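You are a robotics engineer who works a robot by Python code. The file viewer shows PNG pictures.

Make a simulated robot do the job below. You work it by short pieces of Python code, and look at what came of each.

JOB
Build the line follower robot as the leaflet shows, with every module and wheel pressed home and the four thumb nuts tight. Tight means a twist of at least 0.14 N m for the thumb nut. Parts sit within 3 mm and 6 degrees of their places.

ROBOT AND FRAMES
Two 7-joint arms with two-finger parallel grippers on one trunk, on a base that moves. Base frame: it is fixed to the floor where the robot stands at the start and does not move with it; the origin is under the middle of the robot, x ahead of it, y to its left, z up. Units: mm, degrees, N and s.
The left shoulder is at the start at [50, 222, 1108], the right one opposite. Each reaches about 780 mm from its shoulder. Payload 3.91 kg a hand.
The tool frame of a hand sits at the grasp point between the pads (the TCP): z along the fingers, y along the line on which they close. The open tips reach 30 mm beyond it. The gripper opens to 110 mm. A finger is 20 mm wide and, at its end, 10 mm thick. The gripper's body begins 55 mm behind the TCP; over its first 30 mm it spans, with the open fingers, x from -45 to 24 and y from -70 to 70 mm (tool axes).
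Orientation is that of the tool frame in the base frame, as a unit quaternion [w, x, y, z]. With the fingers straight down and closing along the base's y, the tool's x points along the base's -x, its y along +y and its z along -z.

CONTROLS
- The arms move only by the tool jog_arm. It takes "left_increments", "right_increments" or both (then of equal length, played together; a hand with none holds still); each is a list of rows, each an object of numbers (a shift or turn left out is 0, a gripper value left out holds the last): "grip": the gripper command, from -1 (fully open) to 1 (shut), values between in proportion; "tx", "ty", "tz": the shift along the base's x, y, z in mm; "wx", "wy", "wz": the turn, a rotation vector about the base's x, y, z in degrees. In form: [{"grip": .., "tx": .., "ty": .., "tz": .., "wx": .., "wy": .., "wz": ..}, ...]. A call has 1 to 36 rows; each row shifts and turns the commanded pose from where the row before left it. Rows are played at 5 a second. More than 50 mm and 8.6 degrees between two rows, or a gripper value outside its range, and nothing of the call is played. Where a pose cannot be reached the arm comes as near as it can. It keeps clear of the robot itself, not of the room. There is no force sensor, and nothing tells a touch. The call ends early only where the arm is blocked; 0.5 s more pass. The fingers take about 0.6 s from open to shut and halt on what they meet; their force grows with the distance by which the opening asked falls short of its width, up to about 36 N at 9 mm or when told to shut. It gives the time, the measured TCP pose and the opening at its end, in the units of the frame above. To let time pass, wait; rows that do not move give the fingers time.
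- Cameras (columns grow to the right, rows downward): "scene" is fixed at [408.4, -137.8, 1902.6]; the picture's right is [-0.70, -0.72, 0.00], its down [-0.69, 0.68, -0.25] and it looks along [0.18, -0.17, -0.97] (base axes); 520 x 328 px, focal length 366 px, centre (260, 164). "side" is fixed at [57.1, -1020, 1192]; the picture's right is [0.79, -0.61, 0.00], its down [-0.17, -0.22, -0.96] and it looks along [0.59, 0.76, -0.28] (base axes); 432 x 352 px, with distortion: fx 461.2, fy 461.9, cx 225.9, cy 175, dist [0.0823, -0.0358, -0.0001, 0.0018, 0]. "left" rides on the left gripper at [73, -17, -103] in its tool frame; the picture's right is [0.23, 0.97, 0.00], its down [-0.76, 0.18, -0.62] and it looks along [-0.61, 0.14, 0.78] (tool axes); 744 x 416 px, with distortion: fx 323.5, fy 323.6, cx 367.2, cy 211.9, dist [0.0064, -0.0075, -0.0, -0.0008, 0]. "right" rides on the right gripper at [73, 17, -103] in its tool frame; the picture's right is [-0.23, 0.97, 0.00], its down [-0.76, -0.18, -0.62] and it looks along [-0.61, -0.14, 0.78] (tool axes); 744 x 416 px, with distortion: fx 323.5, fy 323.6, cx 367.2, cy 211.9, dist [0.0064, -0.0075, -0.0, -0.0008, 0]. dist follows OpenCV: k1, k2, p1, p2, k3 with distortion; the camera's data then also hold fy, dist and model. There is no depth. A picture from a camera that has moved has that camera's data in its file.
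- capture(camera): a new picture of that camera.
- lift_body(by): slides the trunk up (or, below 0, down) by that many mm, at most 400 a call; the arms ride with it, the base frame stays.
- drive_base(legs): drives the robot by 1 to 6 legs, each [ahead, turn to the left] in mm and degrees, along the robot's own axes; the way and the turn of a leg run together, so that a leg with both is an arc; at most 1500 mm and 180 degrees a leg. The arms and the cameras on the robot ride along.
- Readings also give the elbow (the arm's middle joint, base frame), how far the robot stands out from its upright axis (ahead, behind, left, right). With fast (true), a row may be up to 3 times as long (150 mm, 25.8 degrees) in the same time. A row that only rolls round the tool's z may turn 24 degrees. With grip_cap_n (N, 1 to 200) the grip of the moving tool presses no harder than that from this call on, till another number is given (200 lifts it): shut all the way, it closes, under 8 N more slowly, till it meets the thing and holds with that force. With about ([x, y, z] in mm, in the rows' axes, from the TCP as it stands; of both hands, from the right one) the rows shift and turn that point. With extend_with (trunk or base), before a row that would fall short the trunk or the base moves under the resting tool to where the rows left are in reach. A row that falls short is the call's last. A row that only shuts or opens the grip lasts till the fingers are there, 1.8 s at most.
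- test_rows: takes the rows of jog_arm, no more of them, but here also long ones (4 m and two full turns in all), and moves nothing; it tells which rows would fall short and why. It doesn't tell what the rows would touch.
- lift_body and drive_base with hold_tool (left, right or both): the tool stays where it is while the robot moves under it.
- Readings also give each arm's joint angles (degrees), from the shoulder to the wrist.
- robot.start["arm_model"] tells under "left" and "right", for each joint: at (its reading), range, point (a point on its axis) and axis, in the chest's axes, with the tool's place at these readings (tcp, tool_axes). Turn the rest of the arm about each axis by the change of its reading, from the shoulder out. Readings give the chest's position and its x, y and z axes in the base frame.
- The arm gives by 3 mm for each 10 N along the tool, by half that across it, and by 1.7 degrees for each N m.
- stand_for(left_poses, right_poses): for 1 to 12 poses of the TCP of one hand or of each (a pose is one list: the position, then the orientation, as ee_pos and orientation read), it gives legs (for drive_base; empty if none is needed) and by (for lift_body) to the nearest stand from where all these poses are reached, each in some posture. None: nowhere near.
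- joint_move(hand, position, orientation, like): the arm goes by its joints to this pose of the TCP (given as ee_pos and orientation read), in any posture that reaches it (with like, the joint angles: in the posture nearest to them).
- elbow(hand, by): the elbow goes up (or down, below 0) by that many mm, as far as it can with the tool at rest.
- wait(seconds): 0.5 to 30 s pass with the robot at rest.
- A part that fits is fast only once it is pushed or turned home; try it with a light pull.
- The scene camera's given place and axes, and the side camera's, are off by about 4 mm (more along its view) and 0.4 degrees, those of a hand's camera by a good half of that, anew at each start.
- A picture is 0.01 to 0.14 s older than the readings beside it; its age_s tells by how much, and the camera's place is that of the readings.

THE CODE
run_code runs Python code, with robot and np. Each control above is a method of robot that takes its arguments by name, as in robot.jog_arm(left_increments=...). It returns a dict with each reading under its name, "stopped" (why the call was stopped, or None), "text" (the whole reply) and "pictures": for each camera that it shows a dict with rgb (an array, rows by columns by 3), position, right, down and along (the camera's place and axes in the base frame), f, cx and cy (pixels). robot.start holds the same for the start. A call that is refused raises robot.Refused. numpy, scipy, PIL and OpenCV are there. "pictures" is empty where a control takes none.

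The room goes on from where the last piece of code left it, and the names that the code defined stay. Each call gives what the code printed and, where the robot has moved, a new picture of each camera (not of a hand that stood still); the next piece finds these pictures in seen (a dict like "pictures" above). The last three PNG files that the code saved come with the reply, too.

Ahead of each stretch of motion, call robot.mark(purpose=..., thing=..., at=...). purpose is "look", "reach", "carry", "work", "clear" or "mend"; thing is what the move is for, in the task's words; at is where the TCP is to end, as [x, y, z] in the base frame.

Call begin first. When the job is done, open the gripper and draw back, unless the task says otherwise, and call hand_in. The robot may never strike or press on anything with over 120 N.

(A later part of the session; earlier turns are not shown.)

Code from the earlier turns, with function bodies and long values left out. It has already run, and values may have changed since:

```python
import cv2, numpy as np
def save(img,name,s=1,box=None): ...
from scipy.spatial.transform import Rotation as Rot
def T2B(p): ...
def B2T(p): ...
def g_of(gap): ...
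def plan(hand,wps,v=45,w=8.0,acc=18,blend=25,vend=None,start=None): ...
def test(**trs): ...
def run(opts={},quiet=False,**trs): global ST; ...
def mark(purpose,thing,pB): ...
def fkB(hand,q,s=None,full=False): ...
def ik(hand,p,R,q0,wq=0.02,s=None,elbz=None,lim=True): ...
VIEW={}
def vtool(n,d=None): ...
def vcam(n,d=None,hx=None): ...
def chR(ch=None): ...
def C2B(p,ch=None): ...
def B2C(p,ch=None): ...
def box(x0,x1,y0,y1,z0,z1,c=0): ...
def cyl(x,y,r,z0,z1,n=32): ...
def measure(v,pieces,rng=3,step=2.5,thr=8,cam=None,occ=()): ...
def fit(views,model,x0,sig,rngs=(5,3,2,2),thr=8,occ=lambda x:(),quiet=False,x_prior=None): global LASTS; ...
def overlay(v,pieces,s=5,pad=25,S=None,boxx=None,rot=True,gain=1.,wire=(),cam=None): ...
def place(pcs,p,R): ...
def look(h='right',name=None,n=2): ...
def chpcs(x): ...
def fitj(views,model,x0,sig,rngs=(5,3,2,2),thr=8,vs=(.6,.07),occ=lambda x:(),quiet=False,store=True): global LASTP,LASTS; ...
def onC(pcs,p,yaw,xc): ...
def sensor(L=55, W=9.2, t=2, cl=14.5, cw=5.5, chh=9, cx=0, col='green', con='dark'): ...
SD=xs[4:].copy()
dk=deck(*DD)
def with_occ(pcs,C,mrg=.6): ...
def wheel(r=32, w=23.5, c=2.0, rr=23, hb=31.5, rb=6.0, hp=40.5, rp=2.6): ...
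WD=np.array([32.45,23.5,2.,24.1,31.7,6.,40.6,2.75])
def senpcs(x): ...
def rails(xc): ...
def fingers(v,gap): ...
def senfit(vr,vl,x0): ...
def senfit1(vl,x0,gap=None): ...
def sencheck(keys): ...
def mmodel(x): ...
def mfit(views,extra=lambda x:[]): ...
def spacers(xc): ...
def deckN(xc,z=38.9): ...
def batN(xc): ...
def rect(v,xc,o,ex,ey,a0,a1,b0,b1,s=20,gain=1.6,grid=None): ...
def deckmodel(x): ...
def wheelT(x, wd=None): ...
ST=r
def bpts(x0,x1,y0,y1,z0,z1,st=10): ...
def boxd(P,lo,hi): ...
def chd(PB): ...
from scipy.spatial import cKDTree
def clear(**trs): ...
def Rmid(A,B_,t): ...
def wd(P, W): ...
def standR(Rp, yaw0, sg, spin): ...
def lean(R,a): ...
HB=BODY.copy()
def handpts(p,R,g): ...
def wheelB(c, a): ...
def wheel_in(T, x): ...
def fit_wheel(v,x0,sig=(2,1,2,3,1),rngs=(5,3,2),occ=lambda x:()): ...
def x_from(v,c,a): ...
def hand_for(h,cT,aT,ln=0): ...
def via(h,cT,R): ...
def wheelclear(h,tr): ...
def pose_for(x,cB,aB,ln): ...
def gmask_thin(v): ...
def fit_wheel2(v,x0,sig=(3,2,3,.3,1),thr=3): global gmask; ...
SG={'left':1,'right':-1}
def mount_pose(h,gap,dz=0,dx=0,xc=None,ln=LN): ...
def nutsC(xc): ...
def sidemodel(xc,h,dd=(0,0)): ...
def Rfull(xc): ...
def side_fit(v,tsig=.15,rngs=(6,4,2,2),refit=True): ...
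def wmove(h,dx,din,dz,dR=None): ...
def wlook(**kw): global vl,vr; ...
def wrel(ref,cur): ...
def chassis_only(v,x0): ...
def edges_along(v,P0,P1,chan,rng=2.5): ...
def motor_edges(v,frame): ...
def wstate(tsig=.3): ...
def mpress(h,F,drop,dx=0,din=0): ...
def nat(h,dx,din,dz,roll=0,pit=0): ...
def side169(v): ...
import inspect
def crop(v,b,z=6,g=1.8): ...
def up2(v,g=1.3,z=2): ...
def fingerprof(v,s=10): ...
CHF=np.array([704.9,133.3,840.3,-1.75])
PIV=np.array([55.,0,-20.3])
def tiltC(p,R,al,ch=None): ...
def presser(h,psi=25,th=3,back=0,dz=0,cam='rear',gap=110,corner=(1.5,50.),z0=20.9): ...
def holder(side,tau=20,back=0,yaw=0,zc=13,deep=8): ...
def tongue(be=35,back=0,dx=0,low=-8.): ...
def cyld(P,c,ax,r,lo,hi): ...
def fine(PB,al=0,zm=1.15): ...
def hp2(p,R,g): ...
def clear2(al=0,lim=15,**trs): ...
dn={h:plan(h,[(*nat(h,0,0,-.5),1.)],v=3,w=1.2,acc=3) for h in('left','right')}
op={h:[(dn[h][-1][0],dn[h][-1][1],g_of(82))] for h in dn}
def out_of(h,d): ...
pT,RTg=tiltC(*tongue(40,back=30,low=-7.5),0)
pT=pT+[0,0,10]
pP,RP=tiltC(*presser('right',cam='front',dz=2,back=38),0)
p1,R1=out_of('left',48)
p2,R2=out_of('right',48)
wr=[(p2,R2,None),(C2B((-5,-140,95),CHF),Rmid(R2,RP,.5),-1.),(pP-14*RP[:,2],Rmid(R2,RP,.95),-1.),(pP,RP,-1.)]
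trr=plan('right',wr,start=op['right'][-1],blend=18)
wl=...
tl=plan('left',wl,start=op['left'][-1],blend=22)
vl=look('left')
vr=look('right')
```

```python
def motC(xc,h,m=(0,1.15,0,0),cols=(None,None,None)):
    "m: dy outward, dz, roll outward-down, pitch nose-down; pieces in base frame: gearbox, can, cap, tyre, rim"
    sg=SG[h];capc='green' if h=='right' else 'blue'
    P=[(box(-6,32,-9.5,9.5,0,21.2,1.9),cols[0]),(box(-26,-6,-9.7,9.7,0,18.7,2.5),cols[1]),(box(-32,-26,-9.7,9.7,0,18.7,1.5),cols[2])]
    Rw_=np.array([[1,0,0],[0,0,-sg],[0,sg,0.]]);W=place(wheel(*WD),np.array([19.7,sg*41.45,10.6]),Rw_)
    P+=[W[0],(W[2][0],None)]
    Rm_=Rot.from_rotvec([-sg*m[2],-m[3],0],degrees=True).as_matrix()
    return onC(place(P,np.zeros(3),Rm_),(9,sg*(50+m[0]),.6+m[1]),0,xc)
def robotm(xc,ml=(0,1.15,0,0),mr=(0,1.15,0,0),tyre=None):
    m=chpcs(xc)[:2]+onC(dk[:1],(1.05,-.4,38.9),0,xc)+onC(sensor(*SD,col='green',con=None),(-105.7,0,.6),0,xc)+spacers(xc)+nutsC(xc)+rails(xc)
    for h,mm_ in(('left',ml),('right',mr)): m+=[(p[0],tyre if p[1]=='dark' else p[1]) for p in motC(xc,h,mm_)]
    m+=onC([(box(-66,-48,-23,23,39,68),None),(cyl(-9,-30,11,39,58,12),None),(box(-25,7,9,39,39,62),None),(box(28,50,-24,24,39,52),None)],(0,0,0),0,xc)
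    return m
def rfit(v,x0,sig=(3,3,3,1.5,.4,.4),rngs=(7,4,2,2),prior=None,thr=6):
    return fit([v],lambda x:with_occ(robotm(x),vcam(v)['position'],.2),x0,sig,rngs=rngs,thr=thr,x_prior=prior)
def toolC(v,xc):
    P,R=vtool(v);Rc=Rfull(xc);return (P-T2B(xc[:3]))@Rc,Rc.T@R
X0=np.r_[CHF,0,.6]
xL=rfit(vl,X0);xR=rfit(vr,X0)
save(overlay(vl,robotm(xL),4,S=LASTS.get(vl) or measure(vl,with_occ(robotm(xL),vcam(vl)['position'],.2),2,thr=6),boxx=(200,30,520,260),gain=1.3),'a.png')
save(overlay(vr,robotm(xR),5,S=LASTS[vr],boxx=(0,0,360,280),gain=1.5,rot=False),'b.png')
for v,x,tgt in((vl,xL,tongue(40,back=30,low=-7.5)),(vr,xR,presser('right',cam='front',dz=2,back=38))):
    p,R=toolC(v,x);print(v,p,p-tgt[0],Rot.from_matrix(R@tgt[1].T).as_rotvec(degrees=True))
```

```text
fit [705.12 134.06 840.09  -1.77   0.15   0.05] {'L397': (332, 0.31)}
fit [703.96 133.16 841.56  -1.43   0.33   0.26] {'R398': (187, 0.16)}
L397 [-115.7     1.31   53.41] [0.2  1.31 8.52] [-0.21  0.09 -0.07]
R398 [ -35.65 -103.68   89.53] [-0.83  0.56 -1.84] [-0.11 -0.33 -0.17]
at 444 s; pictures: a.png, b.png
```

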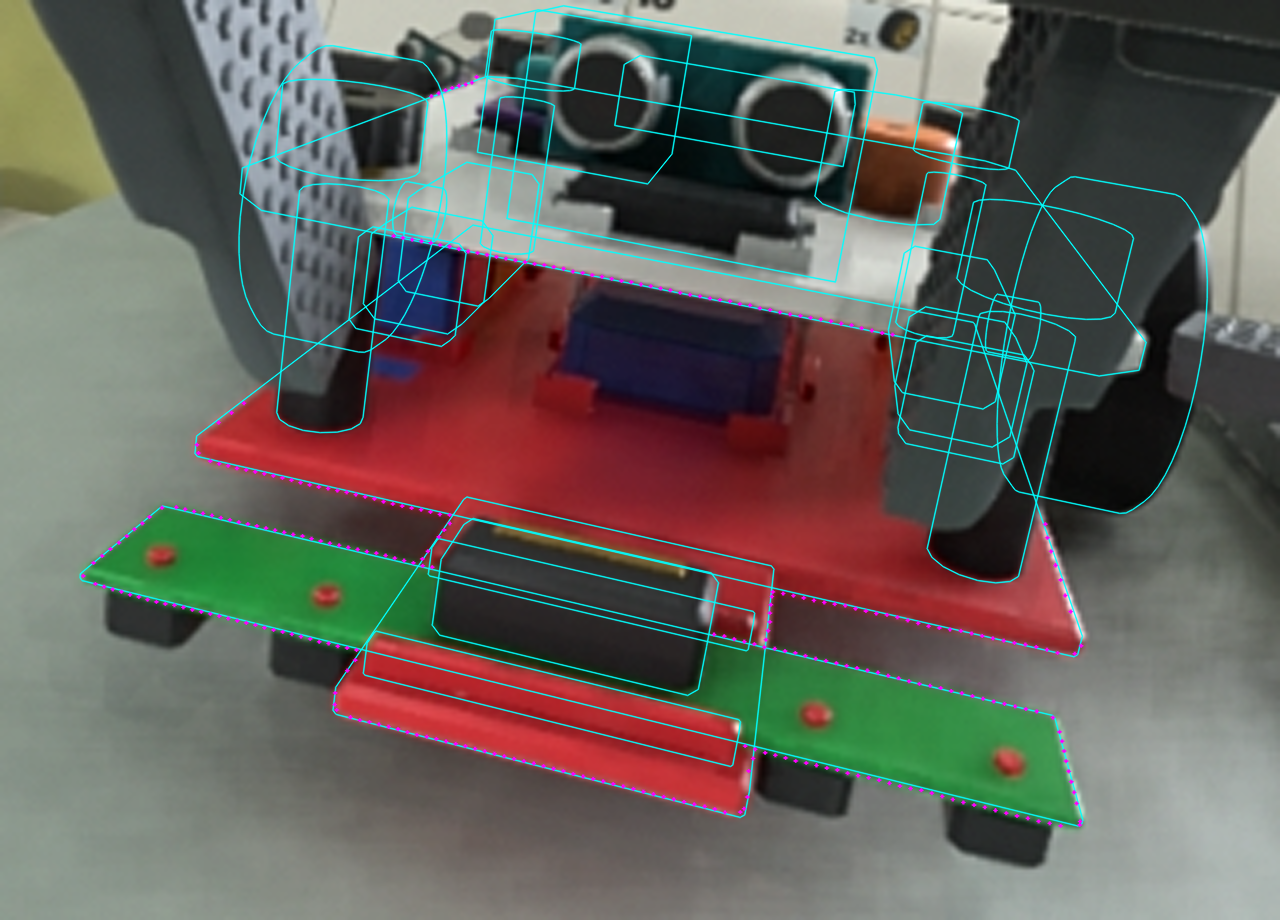

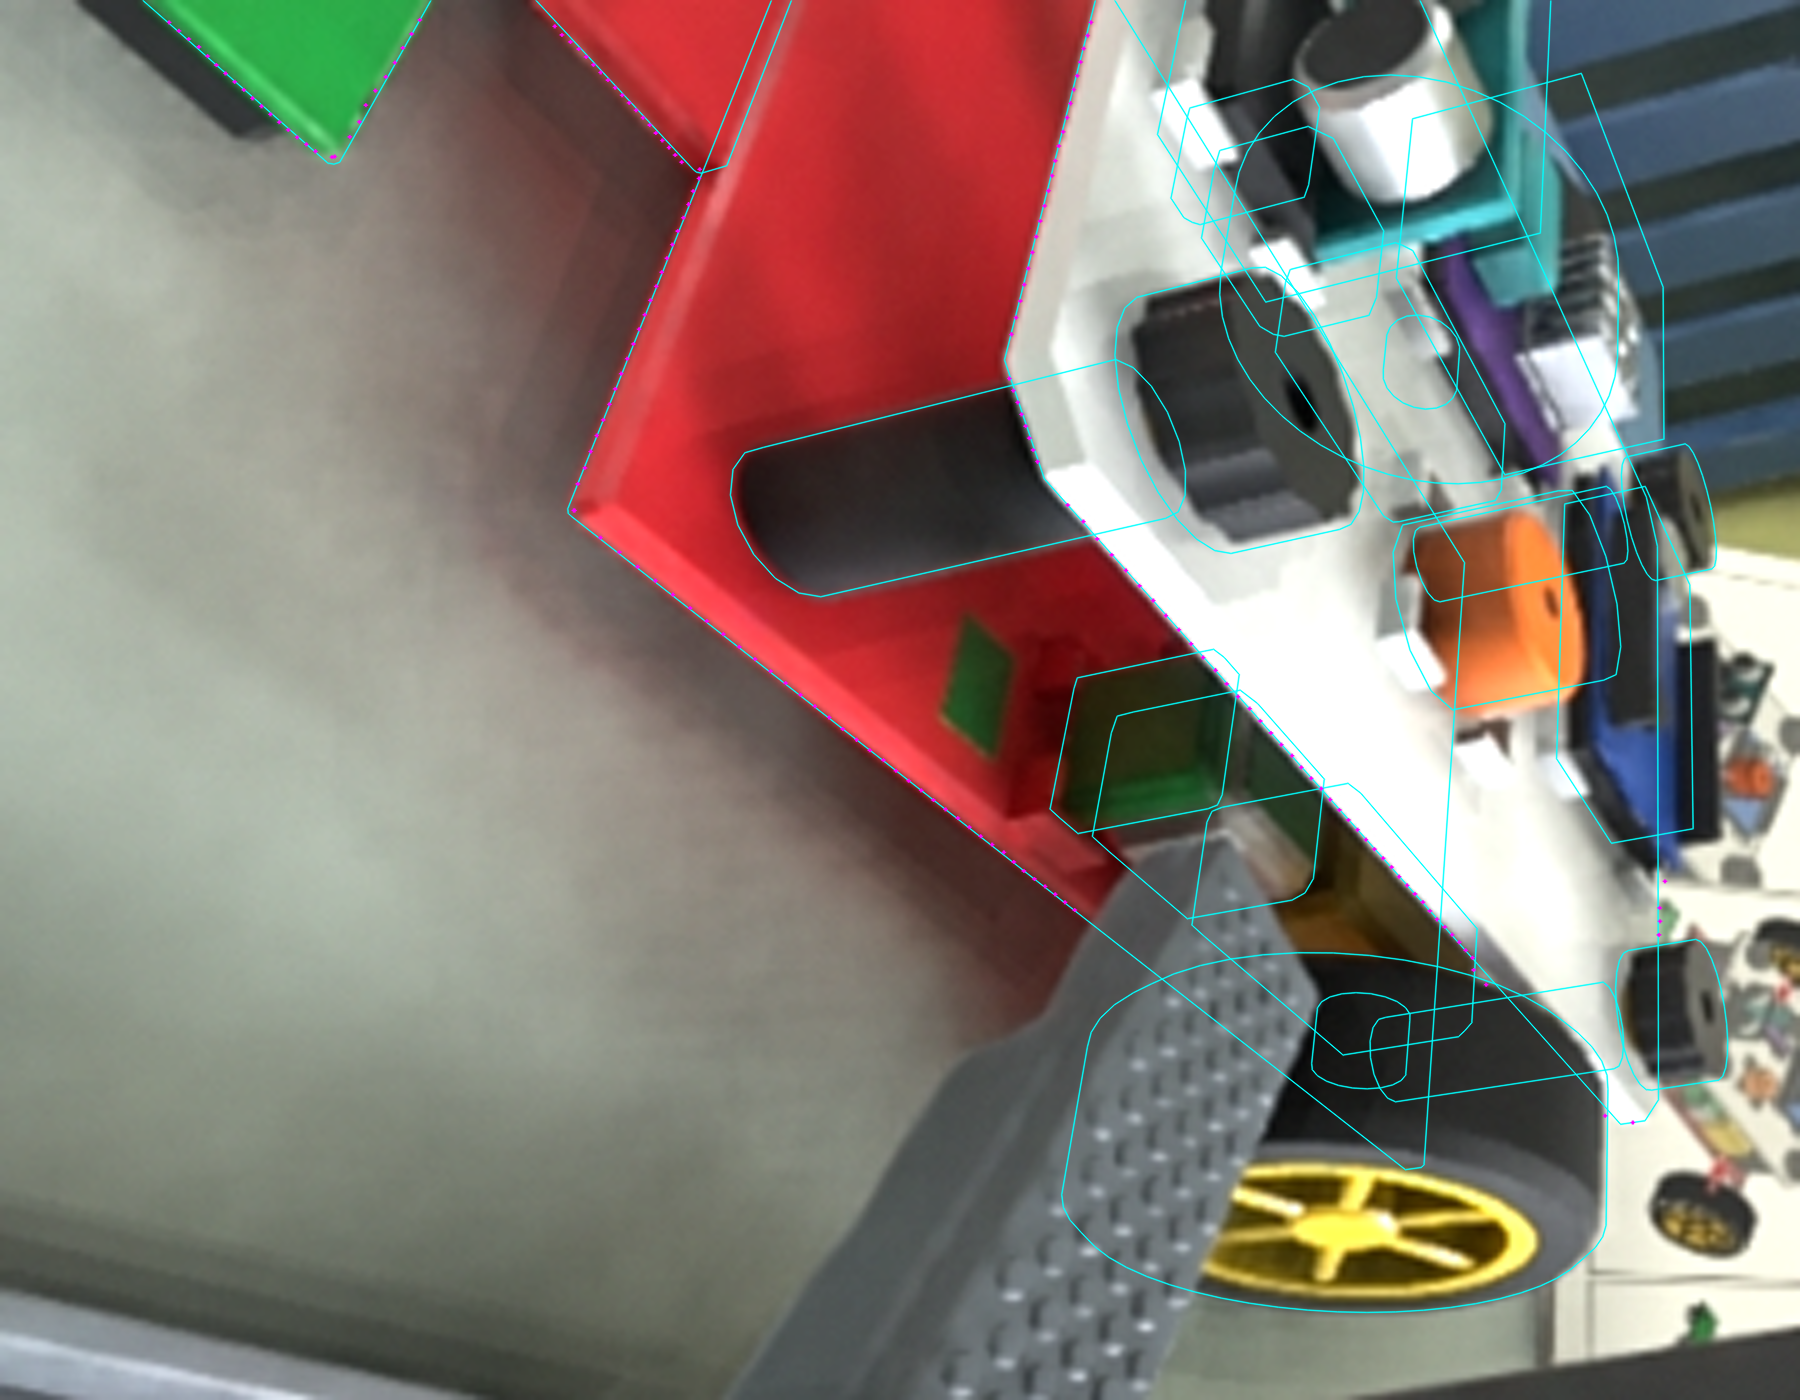

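```python
for v in('L336','L345','L347','L349',vl,'R350',vr):
    x=rfit(v,X0,sig=(3,3,3,1.5,2,2))
print(B2T(ST['left_ee_pos']))
def zoom(v,b,z=12,g=2.2,gam=.8):
    a=(255*np.clip(VIEW[v]['rgb'][b[1]:b[3],b[0]:b[2]]/255.*g,0,1)**gam).astype(np.uint8);return cv2.resize(a,None,fx=z,fy=z,interpolation=cv2.INTER_CUBIC)
save(np.rot90(zoom(vr,(180,110,300,210))).copy(),'a.png')
save(np.vstack([rect(vr,xR,(-23,0,0),(0,-1,0),(0,0,1),30,70,-5,38,s=20,gain=2.5,grid=[0,5,20,35]),rect(vl,xL,(-23,0,0),(0,-1,0),(0,0,1),-70,-30,-5,38,s=20,gain=2.5,grid=[0,5,20,35])]),'b.png')
```

```text
fit [710.48 134.98 840.83  -1.14  -0.27  -0.41] {'L336': (211, 0.27)}
fit [704.69 133.81 840.46  -1.71   0.02   0.16] {'L345': (270, 0.27)}
fit [703.96 133.71 839.84  -1.63   0.04   0.62] {'L347': (270, 0.26)}
fit [704.91 133.88 840.01  -1.77  -0.08   0.16] {'L349': (311, 0.27)}
fit [705.13 134.07 840.09  -1.76   0.16   0.04] {'L397': (332, 0.31)}
fit [704.02 133.03 840.45  -1.72  -0.32   0.55] {'R350': (319, 0.2)}
fit [703.95 133.15 841.59  -1.43   0.35   0.26] {'R398': (187, 0.17)}
[589.36 139.22 894.3 ]
at 444 s; pictures: a.png, b.png
```

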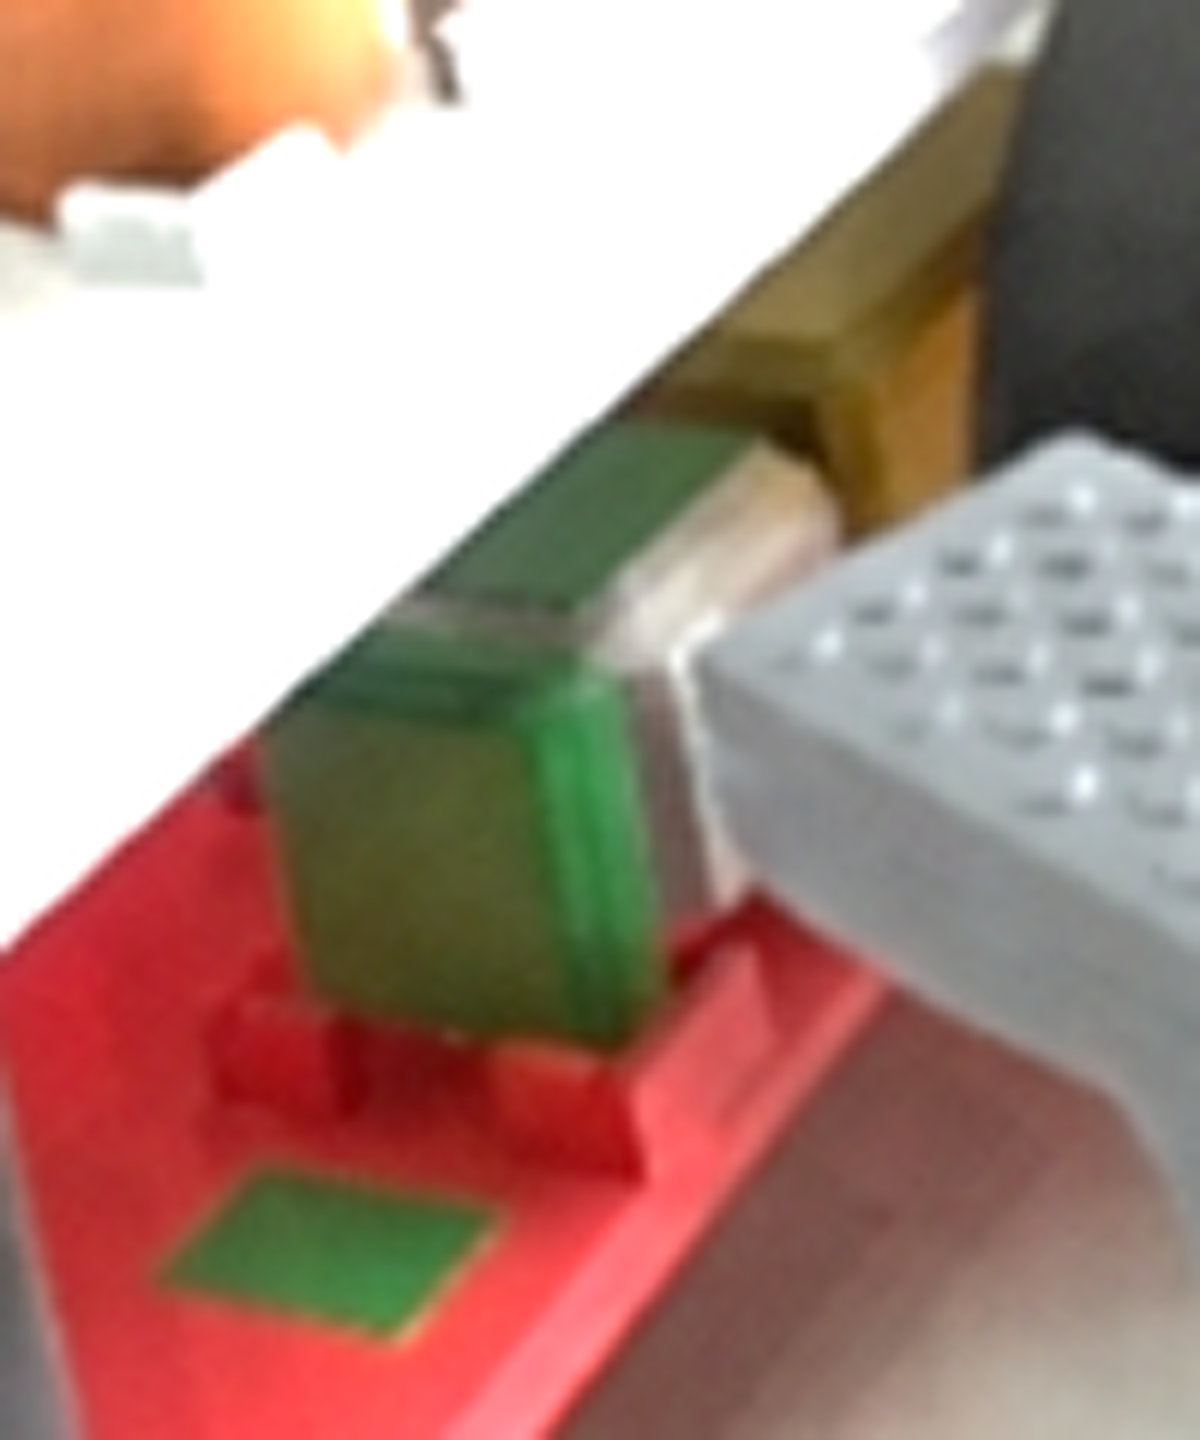

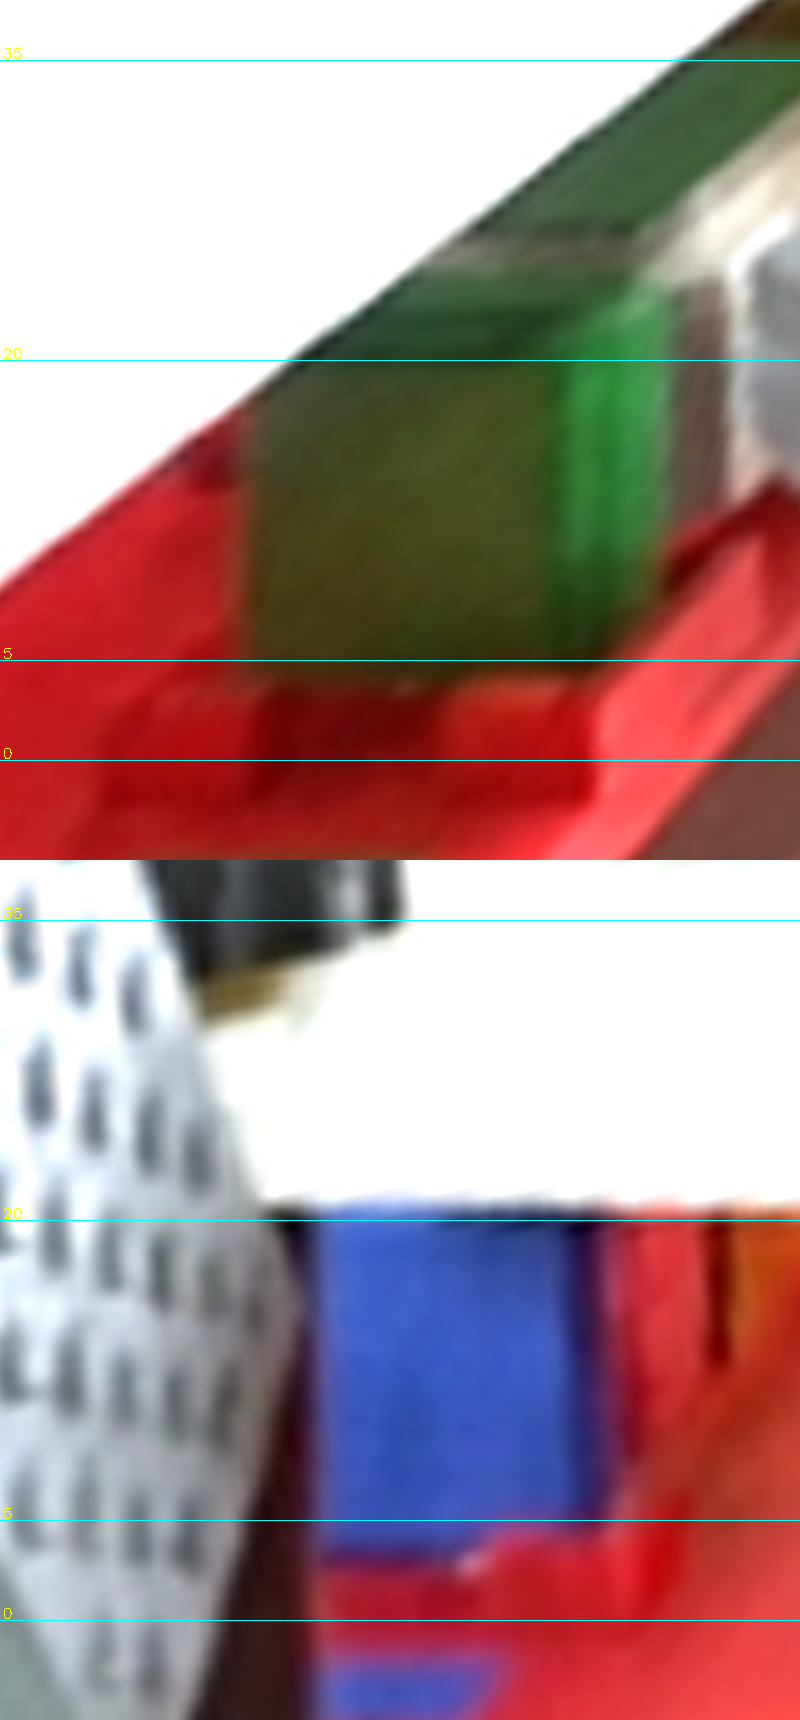

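```python
print(dk[0][0][:,2].min(),dk[0][0][:,2].max());m=HB[:,0]>50;print(HB[m].min(0),HB[m].max(0))
save(np.hstack([rect(vr,xR,(3,0,0),(0,-1,0),(0,0,1),42,72,10,40,s=25,gain=3,grid=[20,22,23,24,35]),rect(vr,xR,(0,-63.3,0),(1,0,0),(0,0,1),-65,-35,25,55,s=25,gain=1.,grid=[34,35,36,39])]),'a.png')
for ps,cn in((35,(9,52)),(38,(10.5,52)),(42,(12,52))):
    for be,low in((40,-7.5),(30,-7.5),(0,-9)):
        print(ps,be,end=' ');clear2(lim=3.2,right=[(*tiltC(*presser('right',ps,th=.5,cam='front',dz=1,corner=cn,z0=23.25),0),-1.)],left=[(*tiltC(*tongue(be,low=low),0),g_of(50))])
```

```text
-3.8772909559756537 0.0
[  51.75  -42.   -130.  ] [ 98.  42. -85.]
35 40 1 rows {'rF deck': (0.9, 0), 'rF gear': (1.0, 0), 'rF wheel': (0.7, 0), 'lF plate': (2.2, 0), 'lF tongue': (3.0, 0), 'lF board': (2.6, 0), 'hands': (13.8, 0)}
35 30 1 rows {'rF deck': (0.9, 0), 'rF gear': (1.0, 0), 'rF wheel': (0.7, 0), 'lF plate': (1.4, 0), 'lF tongue': (3.0, 0), 'lF board': (2.3, 0), 'hands': (13.6, 0)}
35 0 1 rows {'rF deck': (0.9, 0), 'rF gear': (1.0, 0), 'rF wheel': (0.7, 0), 'lF plate': (2.0, 0), 'lF tongue': (3.0, 0), 'lF board': (1.9, 0), 'lF deck': (2.6, 0), 'hands': (24.1, 0)}
38 40 1 rows {'rF deck': (0.9, 0), 'rF gear': (1.0, 0), 'rF wheel': (0.6, 0), 'lF plate': (2.2, 0), 'lF tongue': (3.0, 0), 'lF board': (2.6, 0), 'hands': (5.9, 0)}
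38 30 1 rows {'rF deck': (0.9, 0), 'rF gear': (1.0, 0), 'rF wheel': (0.6, 0), 'lF plate': (1.4, 0), 'lF tongue': (3.0, 0), 'lF board': (2.3, 0), 'hands': (5.7, 0)}
38 0 1 rows {'rF deck': (0.9, 0), 'rF gear': (1.0, 0), 'rF wheel': (0.6, 0), 'lF plate': (2.0, 0), 'lF tongue': (3.0, 0), 'lF board': (1.9, 0), 'lF deck': (2.6, 0), 'hands': (24.1, 0)}
42 40 1 rows {'rF deck': (0.9, 0), 'rF can': (1.4, 0), 'rF gear': (1.0, 0), 'rF wheel': (0.7, 0), 'lF plate': (2.2, 0), 'lF tongue': (3.0, 0), 'lF board': (2.6, 0), 'hands': (1.3, 0)}
42 30 1 rows {'rF deck': (0.9, 0), 'rF can': (1.4, 0), 'rF gear': (1.0, 0), 'rF wheel': (0.7, 0), 'lF plate': (1.4, 0), 'lF tongue': (3.0, 0), 'lF board': (2.3, 0), 'hands': (2.1, 0)}
42 0 1 rows {'rF deck': (0.9, 0), 'rF can': (1.4, 0), 'rF gear': (1.0, 0), 'rF wheel': (0.7, 0), 'lF plate': (2.0, 0), 'lF tongue': (3.0, 0), 'lF board': (1.9, 0), 'lF deck': (2.6, 0), 'hands': (20.2, 0)}
at 444 s; pictures: a.png
```

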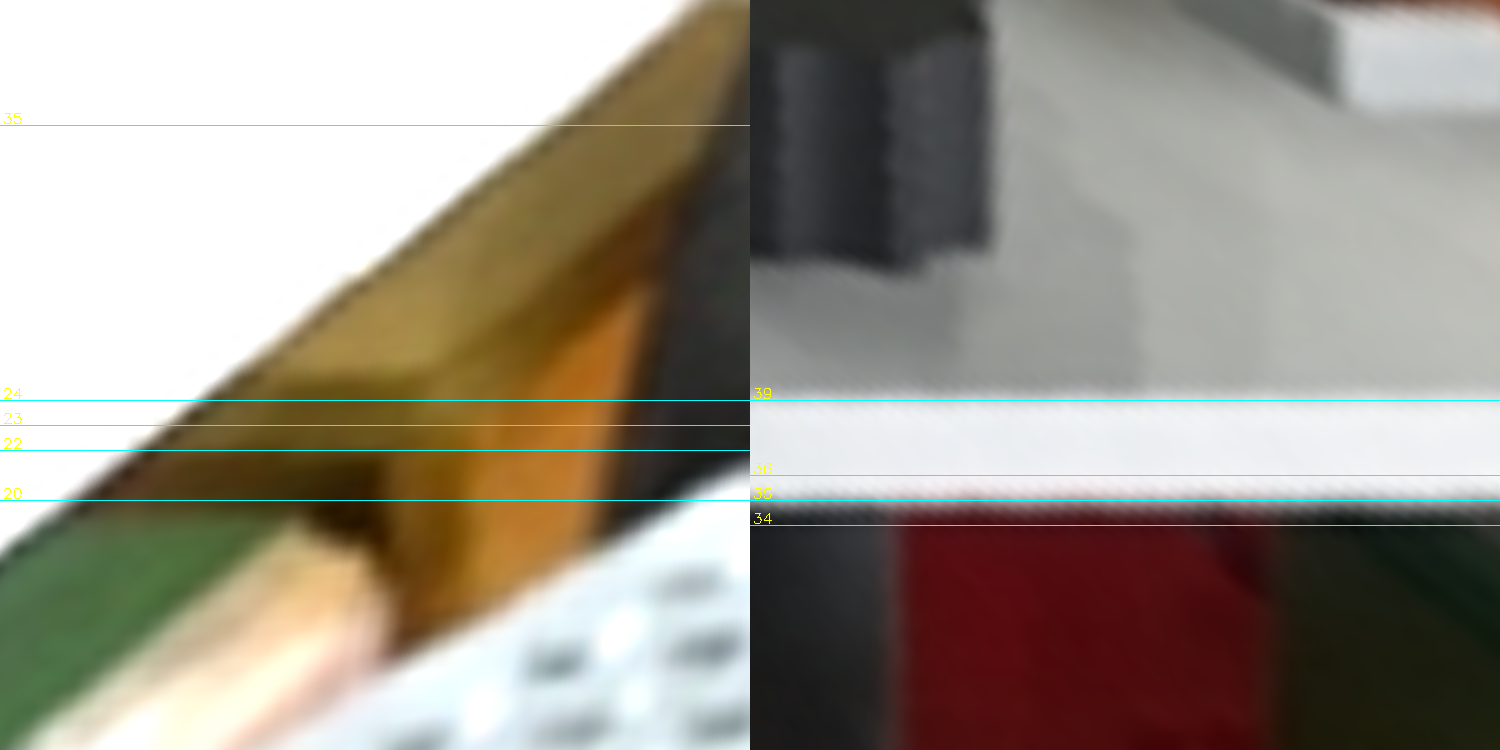

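```python
def aim(v,xc,tgt,keep=1.):
    "command that brings the tool, as seen in view v, to tgt (chassis frame)"
    P,R=vtool(v);c=VIEW[v]['cmd'];Rc=Rfull(xc)
    return T2B(xc[:3])+Rc@tgt[0]-keep*(P-c[0]),(R@c[1].T).T@(Rc@tgt[1])
def PRS(h,back=0,top=34.4,th=.3): return presser(h,35,th=th,cam='front',back=back,corner=(10.5,48.5),z0=top-10)
TG=tongue(40,low=-7.5)
gl=aim(vl,xL,TG);gl=(gl[0]+[0,0,-.8],gl[1])
pre=aim(vl,xL,tongue(40,low=-7.5,back=9));pre=(pre[0]+[0,0,2],pre[1])
tl=plan('left',[(*pre,g_of(56)),(*gl,g_of(56))],v=14,acc=8,blend=5,vend=4)
gr=aim(vr,xR,PRS('right',17,33.0));g0=aim(vr,xR,PRS('right',33,32.7))
trr=plan('right',[(*g0,-1.),(*gr,-1.)],v=12,w=3,acc=7,blend=4,vend=4)
clear2(lim=5,left=tl,right=trr);print(test(left=tl,right=trr)['text'][:300])
mark('mend','right motor',gr[0]);run(left=tl,right=trr)
vl=look('left');vr=look('right');xL=rfit(vl,xL,prior=X0);xR=rfit(vr,xR,prior=X0)
for v,x,tgt in((vl,xL,TG),(vr,xR,PRS('right',17,33.0))):
    p,R=toolC(v,x);print(v,p,p-tgt[0],Rot.from_matrix(R@tgt[1].T).as_rotvec(degrees=True))
def fing(v,s=None):
    P,R=vtool(v);g=VIEW[v]['gap']/2;return [(box(-10,10,k*g,k*(g+10),0,30)@R.T+P,None) for k in(-1,1)]
save(overlay(vl,robotm(xL)[:5]+fing(vl),4,boxx=(160,60,560,300),gain=1.3),'a.png')
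save(overlay(vr,robotm(xR)[:3]+motC(xR,'right')+fing(vr),6,S=LASTS[vr],boxx=(60,40,340,280),gain=1.8,rot=False),'b.png')
```

```text
7 rows {'lF plate': (2.8, 6), 'lF tongue': (4.8, 3), 'lF board': (2.9, 6), 'rF deck': (0.3, 6), 'rF can': (4.0, 4), 'rF gear': (4.1, 6), 'rF wheel': (1.1, 5), 'hands': (23.7, 6)}
every row is in reach
left T [607.17 136.76 862.7 ] read-cmd [-0.89  1.74 -0.17] rot [ 0.08 -0.03 -0.15] gap 56.4 q [100.2, 29.5, -123.1, 118.0, 39.0, -63.1, 103.3]
right T [677.69  54.77 928.9 ] read-cmd [-0.97  2.18 -1.56] rot [ 0.11 -0.17 -0.  ] gap 110.1 q [31.5, 26.4, -47.0, 99.5, 49.7, -12.1, 81.6]
fit [704.01 133.93 839.97  -1.76   0.11  -0.01] {'L399': (295, 0.42)}
fit [703.85 133.53 841.71  -1.65   0.3    0.16] {'R400': (151, 0.06)}
L399 [-97.56   0.83  21.98] [-0.93  0.83  0.07] [ 0.25 -0.05 -0.05]
R400 [-24.6  -80.01  87.78] [-0.15  0.98 -0.46] [-0.07  0.    0.15]
at 446 s; pictures: scene, right, left, side, a.png, b.png
```

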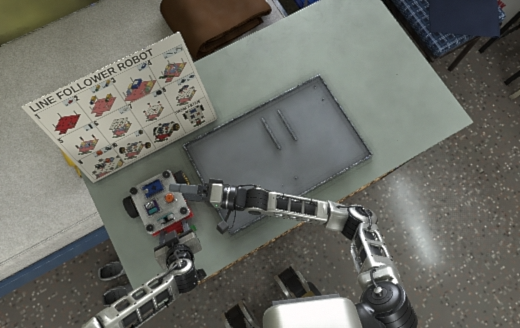

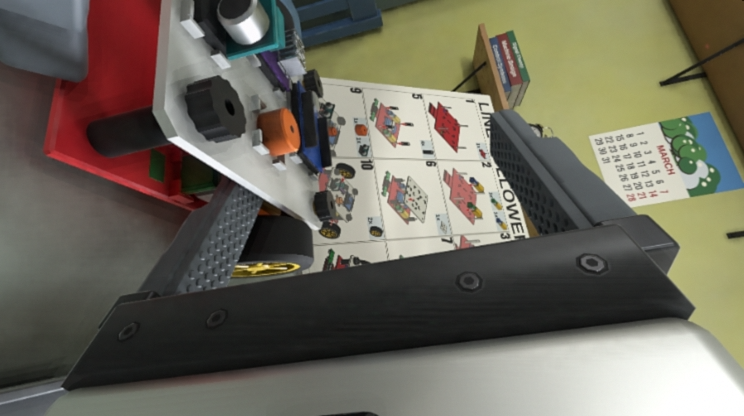

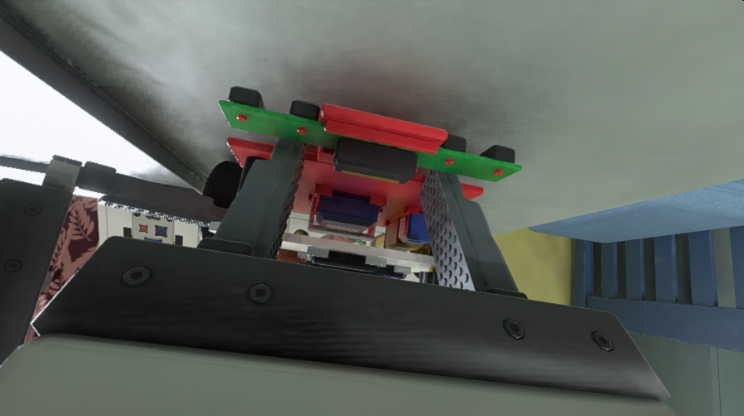

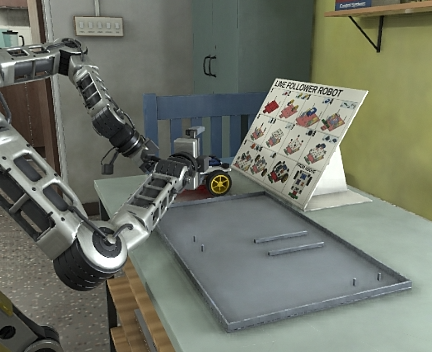

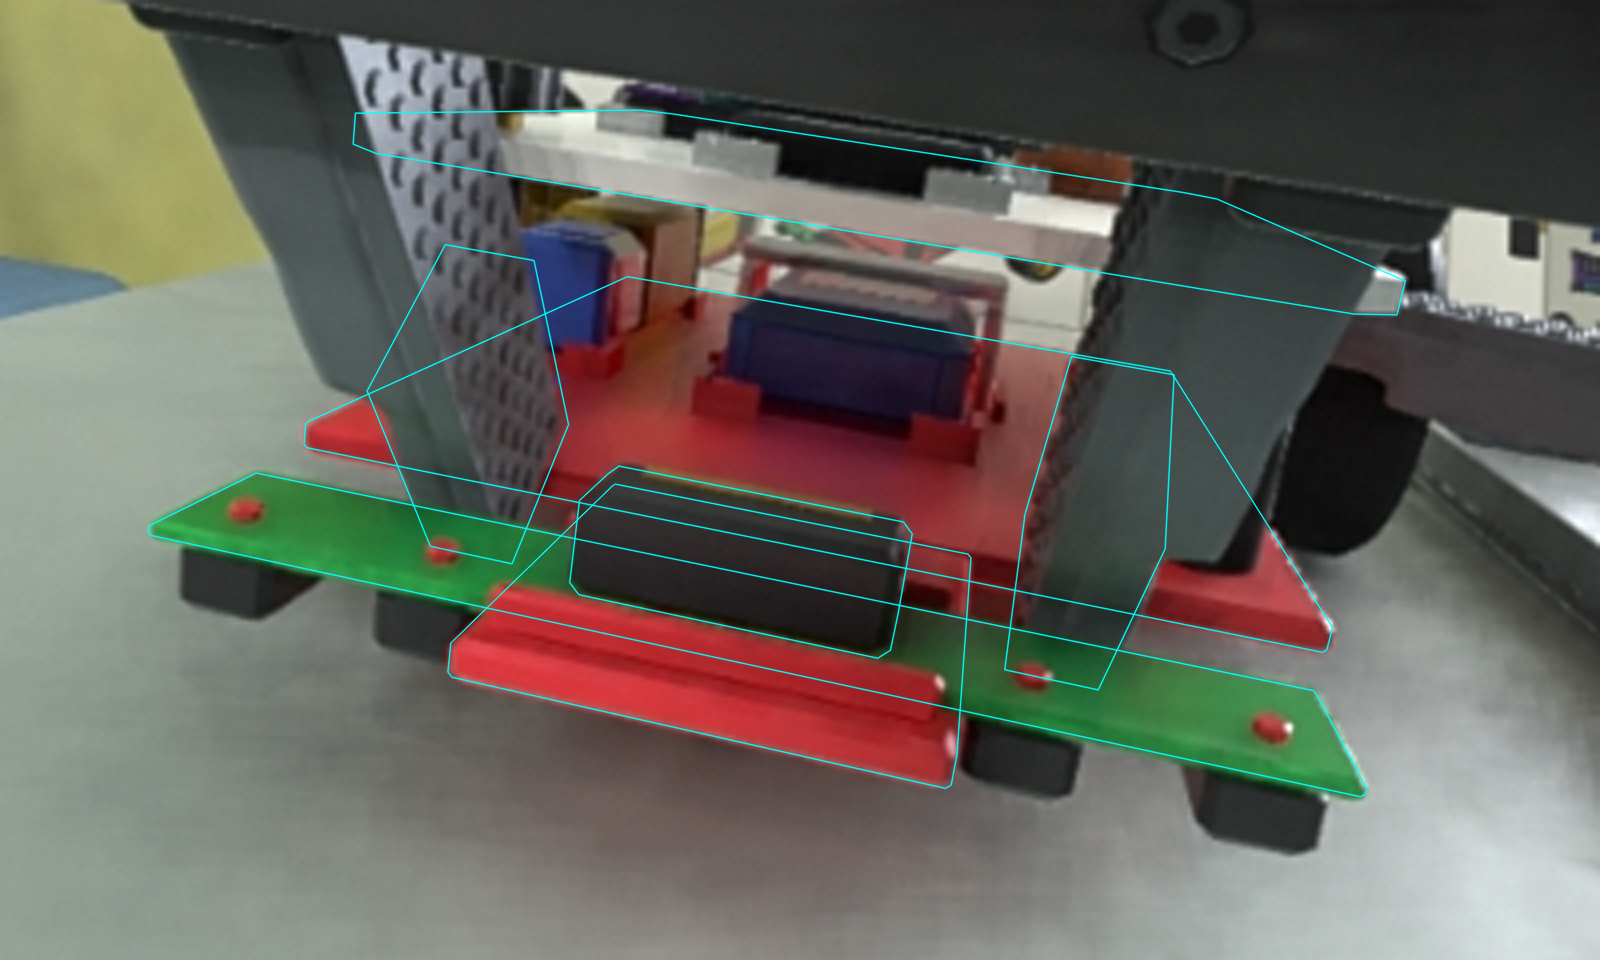

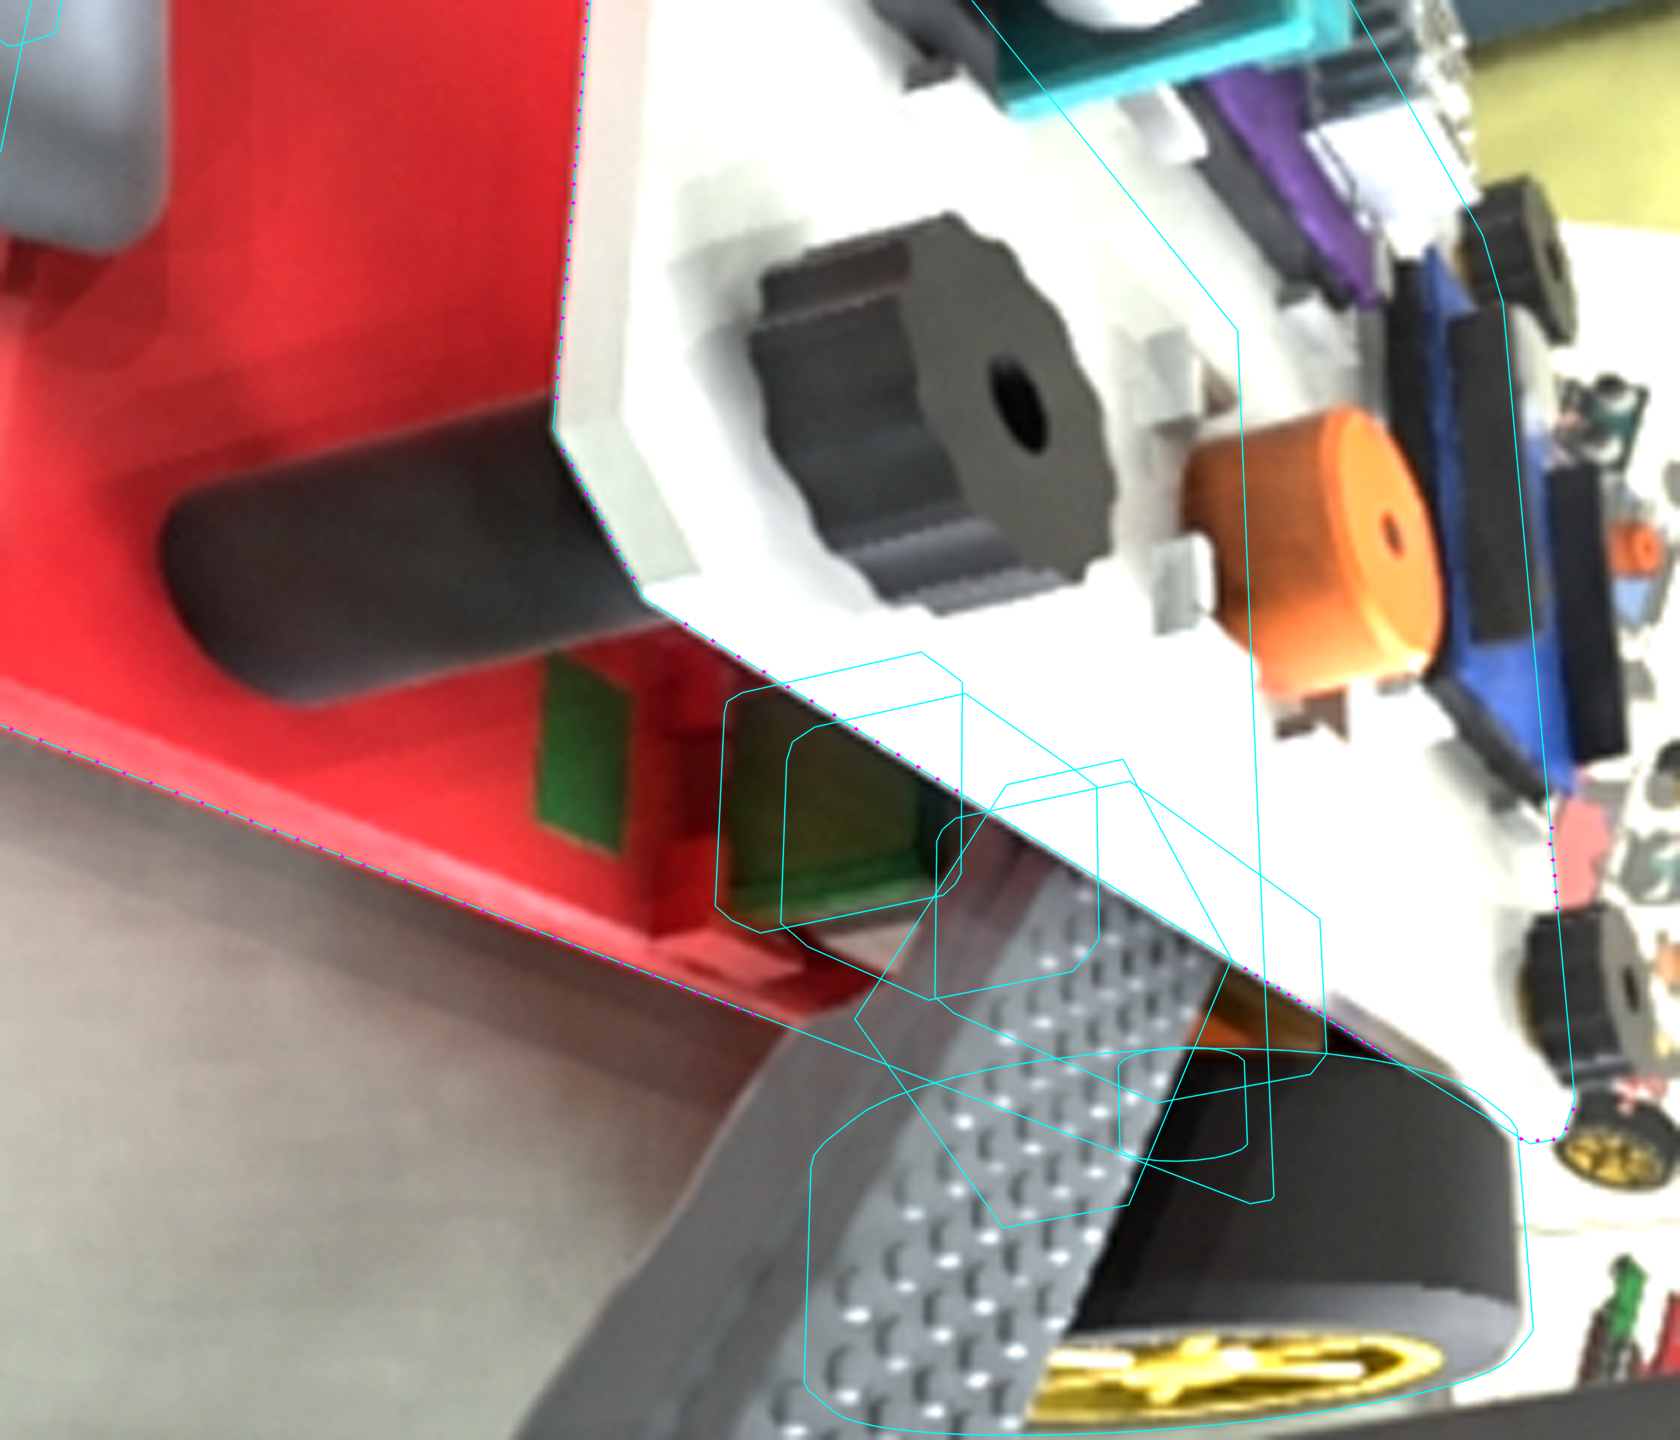

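```python
def armclear(h,q=None):
    P,R,pts=fkB(h,np.array(ST[h+'_joint angles'] if q is None else q),None,True);T=B2T(pts)
    S=np.vstack([T[a]+(T[b]-T[a])*np.linspace(0,1,30)[:,None] for a,b in((1,3),(3,5))])
    d=np.linalg.norm(np.maximum(np.maximum(np.array([463,-700,0])-S,S-np.array([1100,312,819.5])),0),axis=1)
    print(h,'elbow',T[3].round(0),'wrist',T[5].round(0),'axis to table %.0f'%d.min())
armclear('right');armclear('left')
def xfer(vfrom,xfrom,xto):
    p,R=toolC(vfrom,xfrom);P=T2B(xto[:3])+Rfull(xto)@p;Rr=Rfull(xto)@R;g=VIEW[vfrom]['gap']/2
    return [(b@Rr.T+P,None) for k in(-1,1) for b in(box(-10,10,k*g,k*(g+10),0,30),box(-10,10,k*g,k*(g+14.5),-55,0))]
save(overlay(vl,robotm(xL)[2:3]+xfer(vr,xR,xL)+motC(xL,'right')[3:4],10,boxx=(90,150,260,240),gain=2.2),'a.png')
```

```text
right elbow [ 376. -316.  887.] wrist [ 563. -100.  931.] axis to table 85
left elbow [ 434.  386. 1149.] wrist [ 484.  139. 1008.] axis to table 189
at 446 s; pictures: a.png
```

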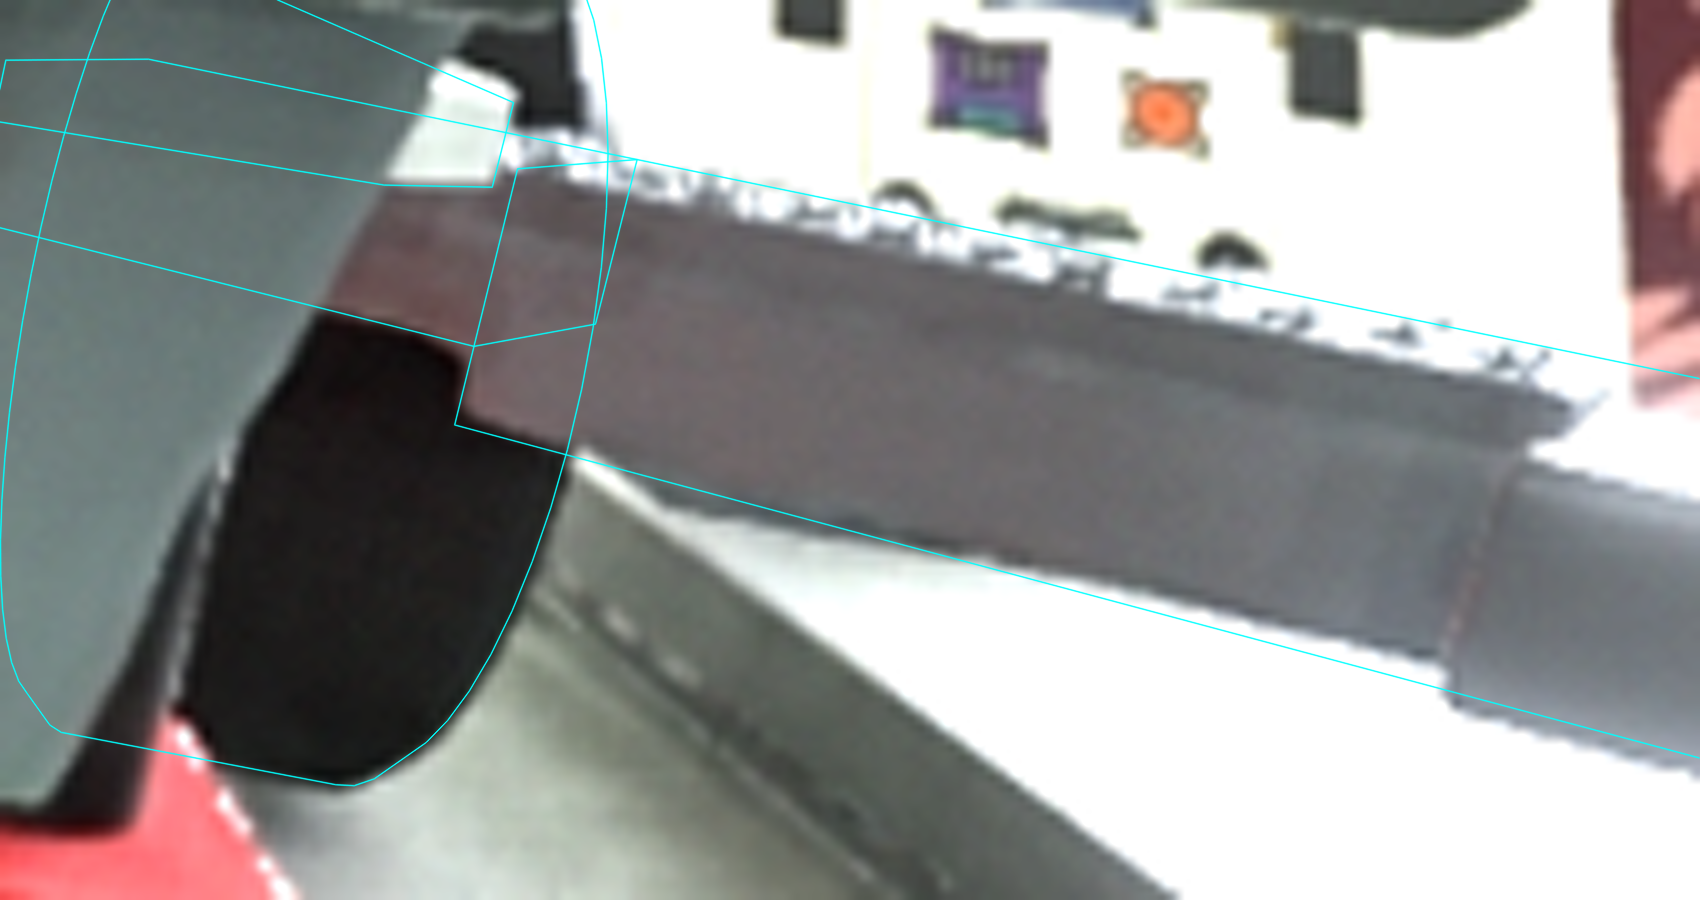

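```python
def selfmotion(h,p,R,zs):
    q=np.array(ST[h+'_joint angles'],float)
    for ez in zs:
        q,e=ik(h,p,R,q,elbz=ez,wq=.005);print(ez,q.round(0),'%.1f'%e,end=' ');armclear(h,q)
pF=aim(vr,xR,PRS('right',0,34.4))
selfmotion('right',*pF,(950,920,887,860,840,820,800))
D=Rot.from_rotvec(chR(CHF)@[0,6.5,0],degrees=True).as_matrix();pv=C2B(PIV,CHF)
selfmotion('right',pv+D@(pF[0]-pv),D@pF[1],(950,920,887,860,840,820,800))
r=test(right=plan('right',[(*pF,-1.)],v=5));print({k:v for k,v in r.items() if k!='pictures'})
save(cv2.resize(seen['side']['rgb'][150:330,0:260],None,fx=6,fy=6,interpolation=cv2.INTER_CUBIC),'a.png')
```

```text
950 [ 49.  32. -69.  96. -26.  -9. 172.] 1.4 right elbow [ 426. -334.  944.] wrist [576. -87. 935.] axis to table 116
920 [ 42.  29. -60.  96.   9.  -7. 132.] 0.0 right elbow [ 410. -324.  920.] wrist [575. -87. 933.] axis to table 104
887 [ 33.  23. -47.  96.  50. -13.  80.] 0.0 right elbow [ 386. -300.  887.] wrist [575. -87. 933.] axis to table 84
860 [ 26.  16. -35.  96.  61. -22.  60.] 0.0 right elbow [ 362. -267.  860.] wrist [575. -87. 933.] axis to table 71
840 [ 20.   5. -23.  96.  62. -33.  47.] 0.0 right elbow [ 335. -217.  840.] wrist [575. -87. 933.] axis to table 66
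820 [ 17.  -4. -14.  96.  59. -41.  39.] 0.6 right elbow [ 317. -174.  835.] wrist [575. -87. 933.] axis to table 66
800 [ 17.  -4. -14.  96.  59. -41.  39.] 1.4 right elbow [ 316. -174.  835.] wrist [574. -87. 932.] axis to table 66
950 [ 50.  31. -67.  95.  12. -10. 141.] 0.0 right elbow [ 432. -330.  950.] wrist [589. -88. 953.] axis to table 131
920 [ 43.  27. -56.  95.  40. -13. 105.] 0.0 right elbow [ 415. -315.  920.] wrist [589. -88. 953.] axis to table 108
887 [ 34.  21. -43.  95.  54. -21.  81.] 0.0 right elbow [ 392. -288.  887.] wrist [589. -88. 953.] axis to table 86
860 [ 28.  12. -30.  95.  57. -31.  66.] 0.0 right elbow [ 368. -248.  860.] wrist [589. -88. 953.] axis to table 74
840 [ 21.  -5. -13.  95.  54. -46.  49.] 0.1 right elbow [ 335. -170.  843.] wrist [589. -88. 953.] axis to table 72
820 [ 21.  -5. -13.  95.  54. -46.  49.] 1.1 right elbow [ 334. -170.  842.] wrist [588. -87. 952.] axis to table 72
800 [ 21.  -5. -13.  95.  54. -45.  49.] 2.0 right elbow [ 333. -170.  842.] wrist [587. -87. 951.] axis to table 72
{'stopped': None, 'text': 'every row is in reach', 'every row is in reach': ''}
at 446 s; pictures: scene, side, a.png
```

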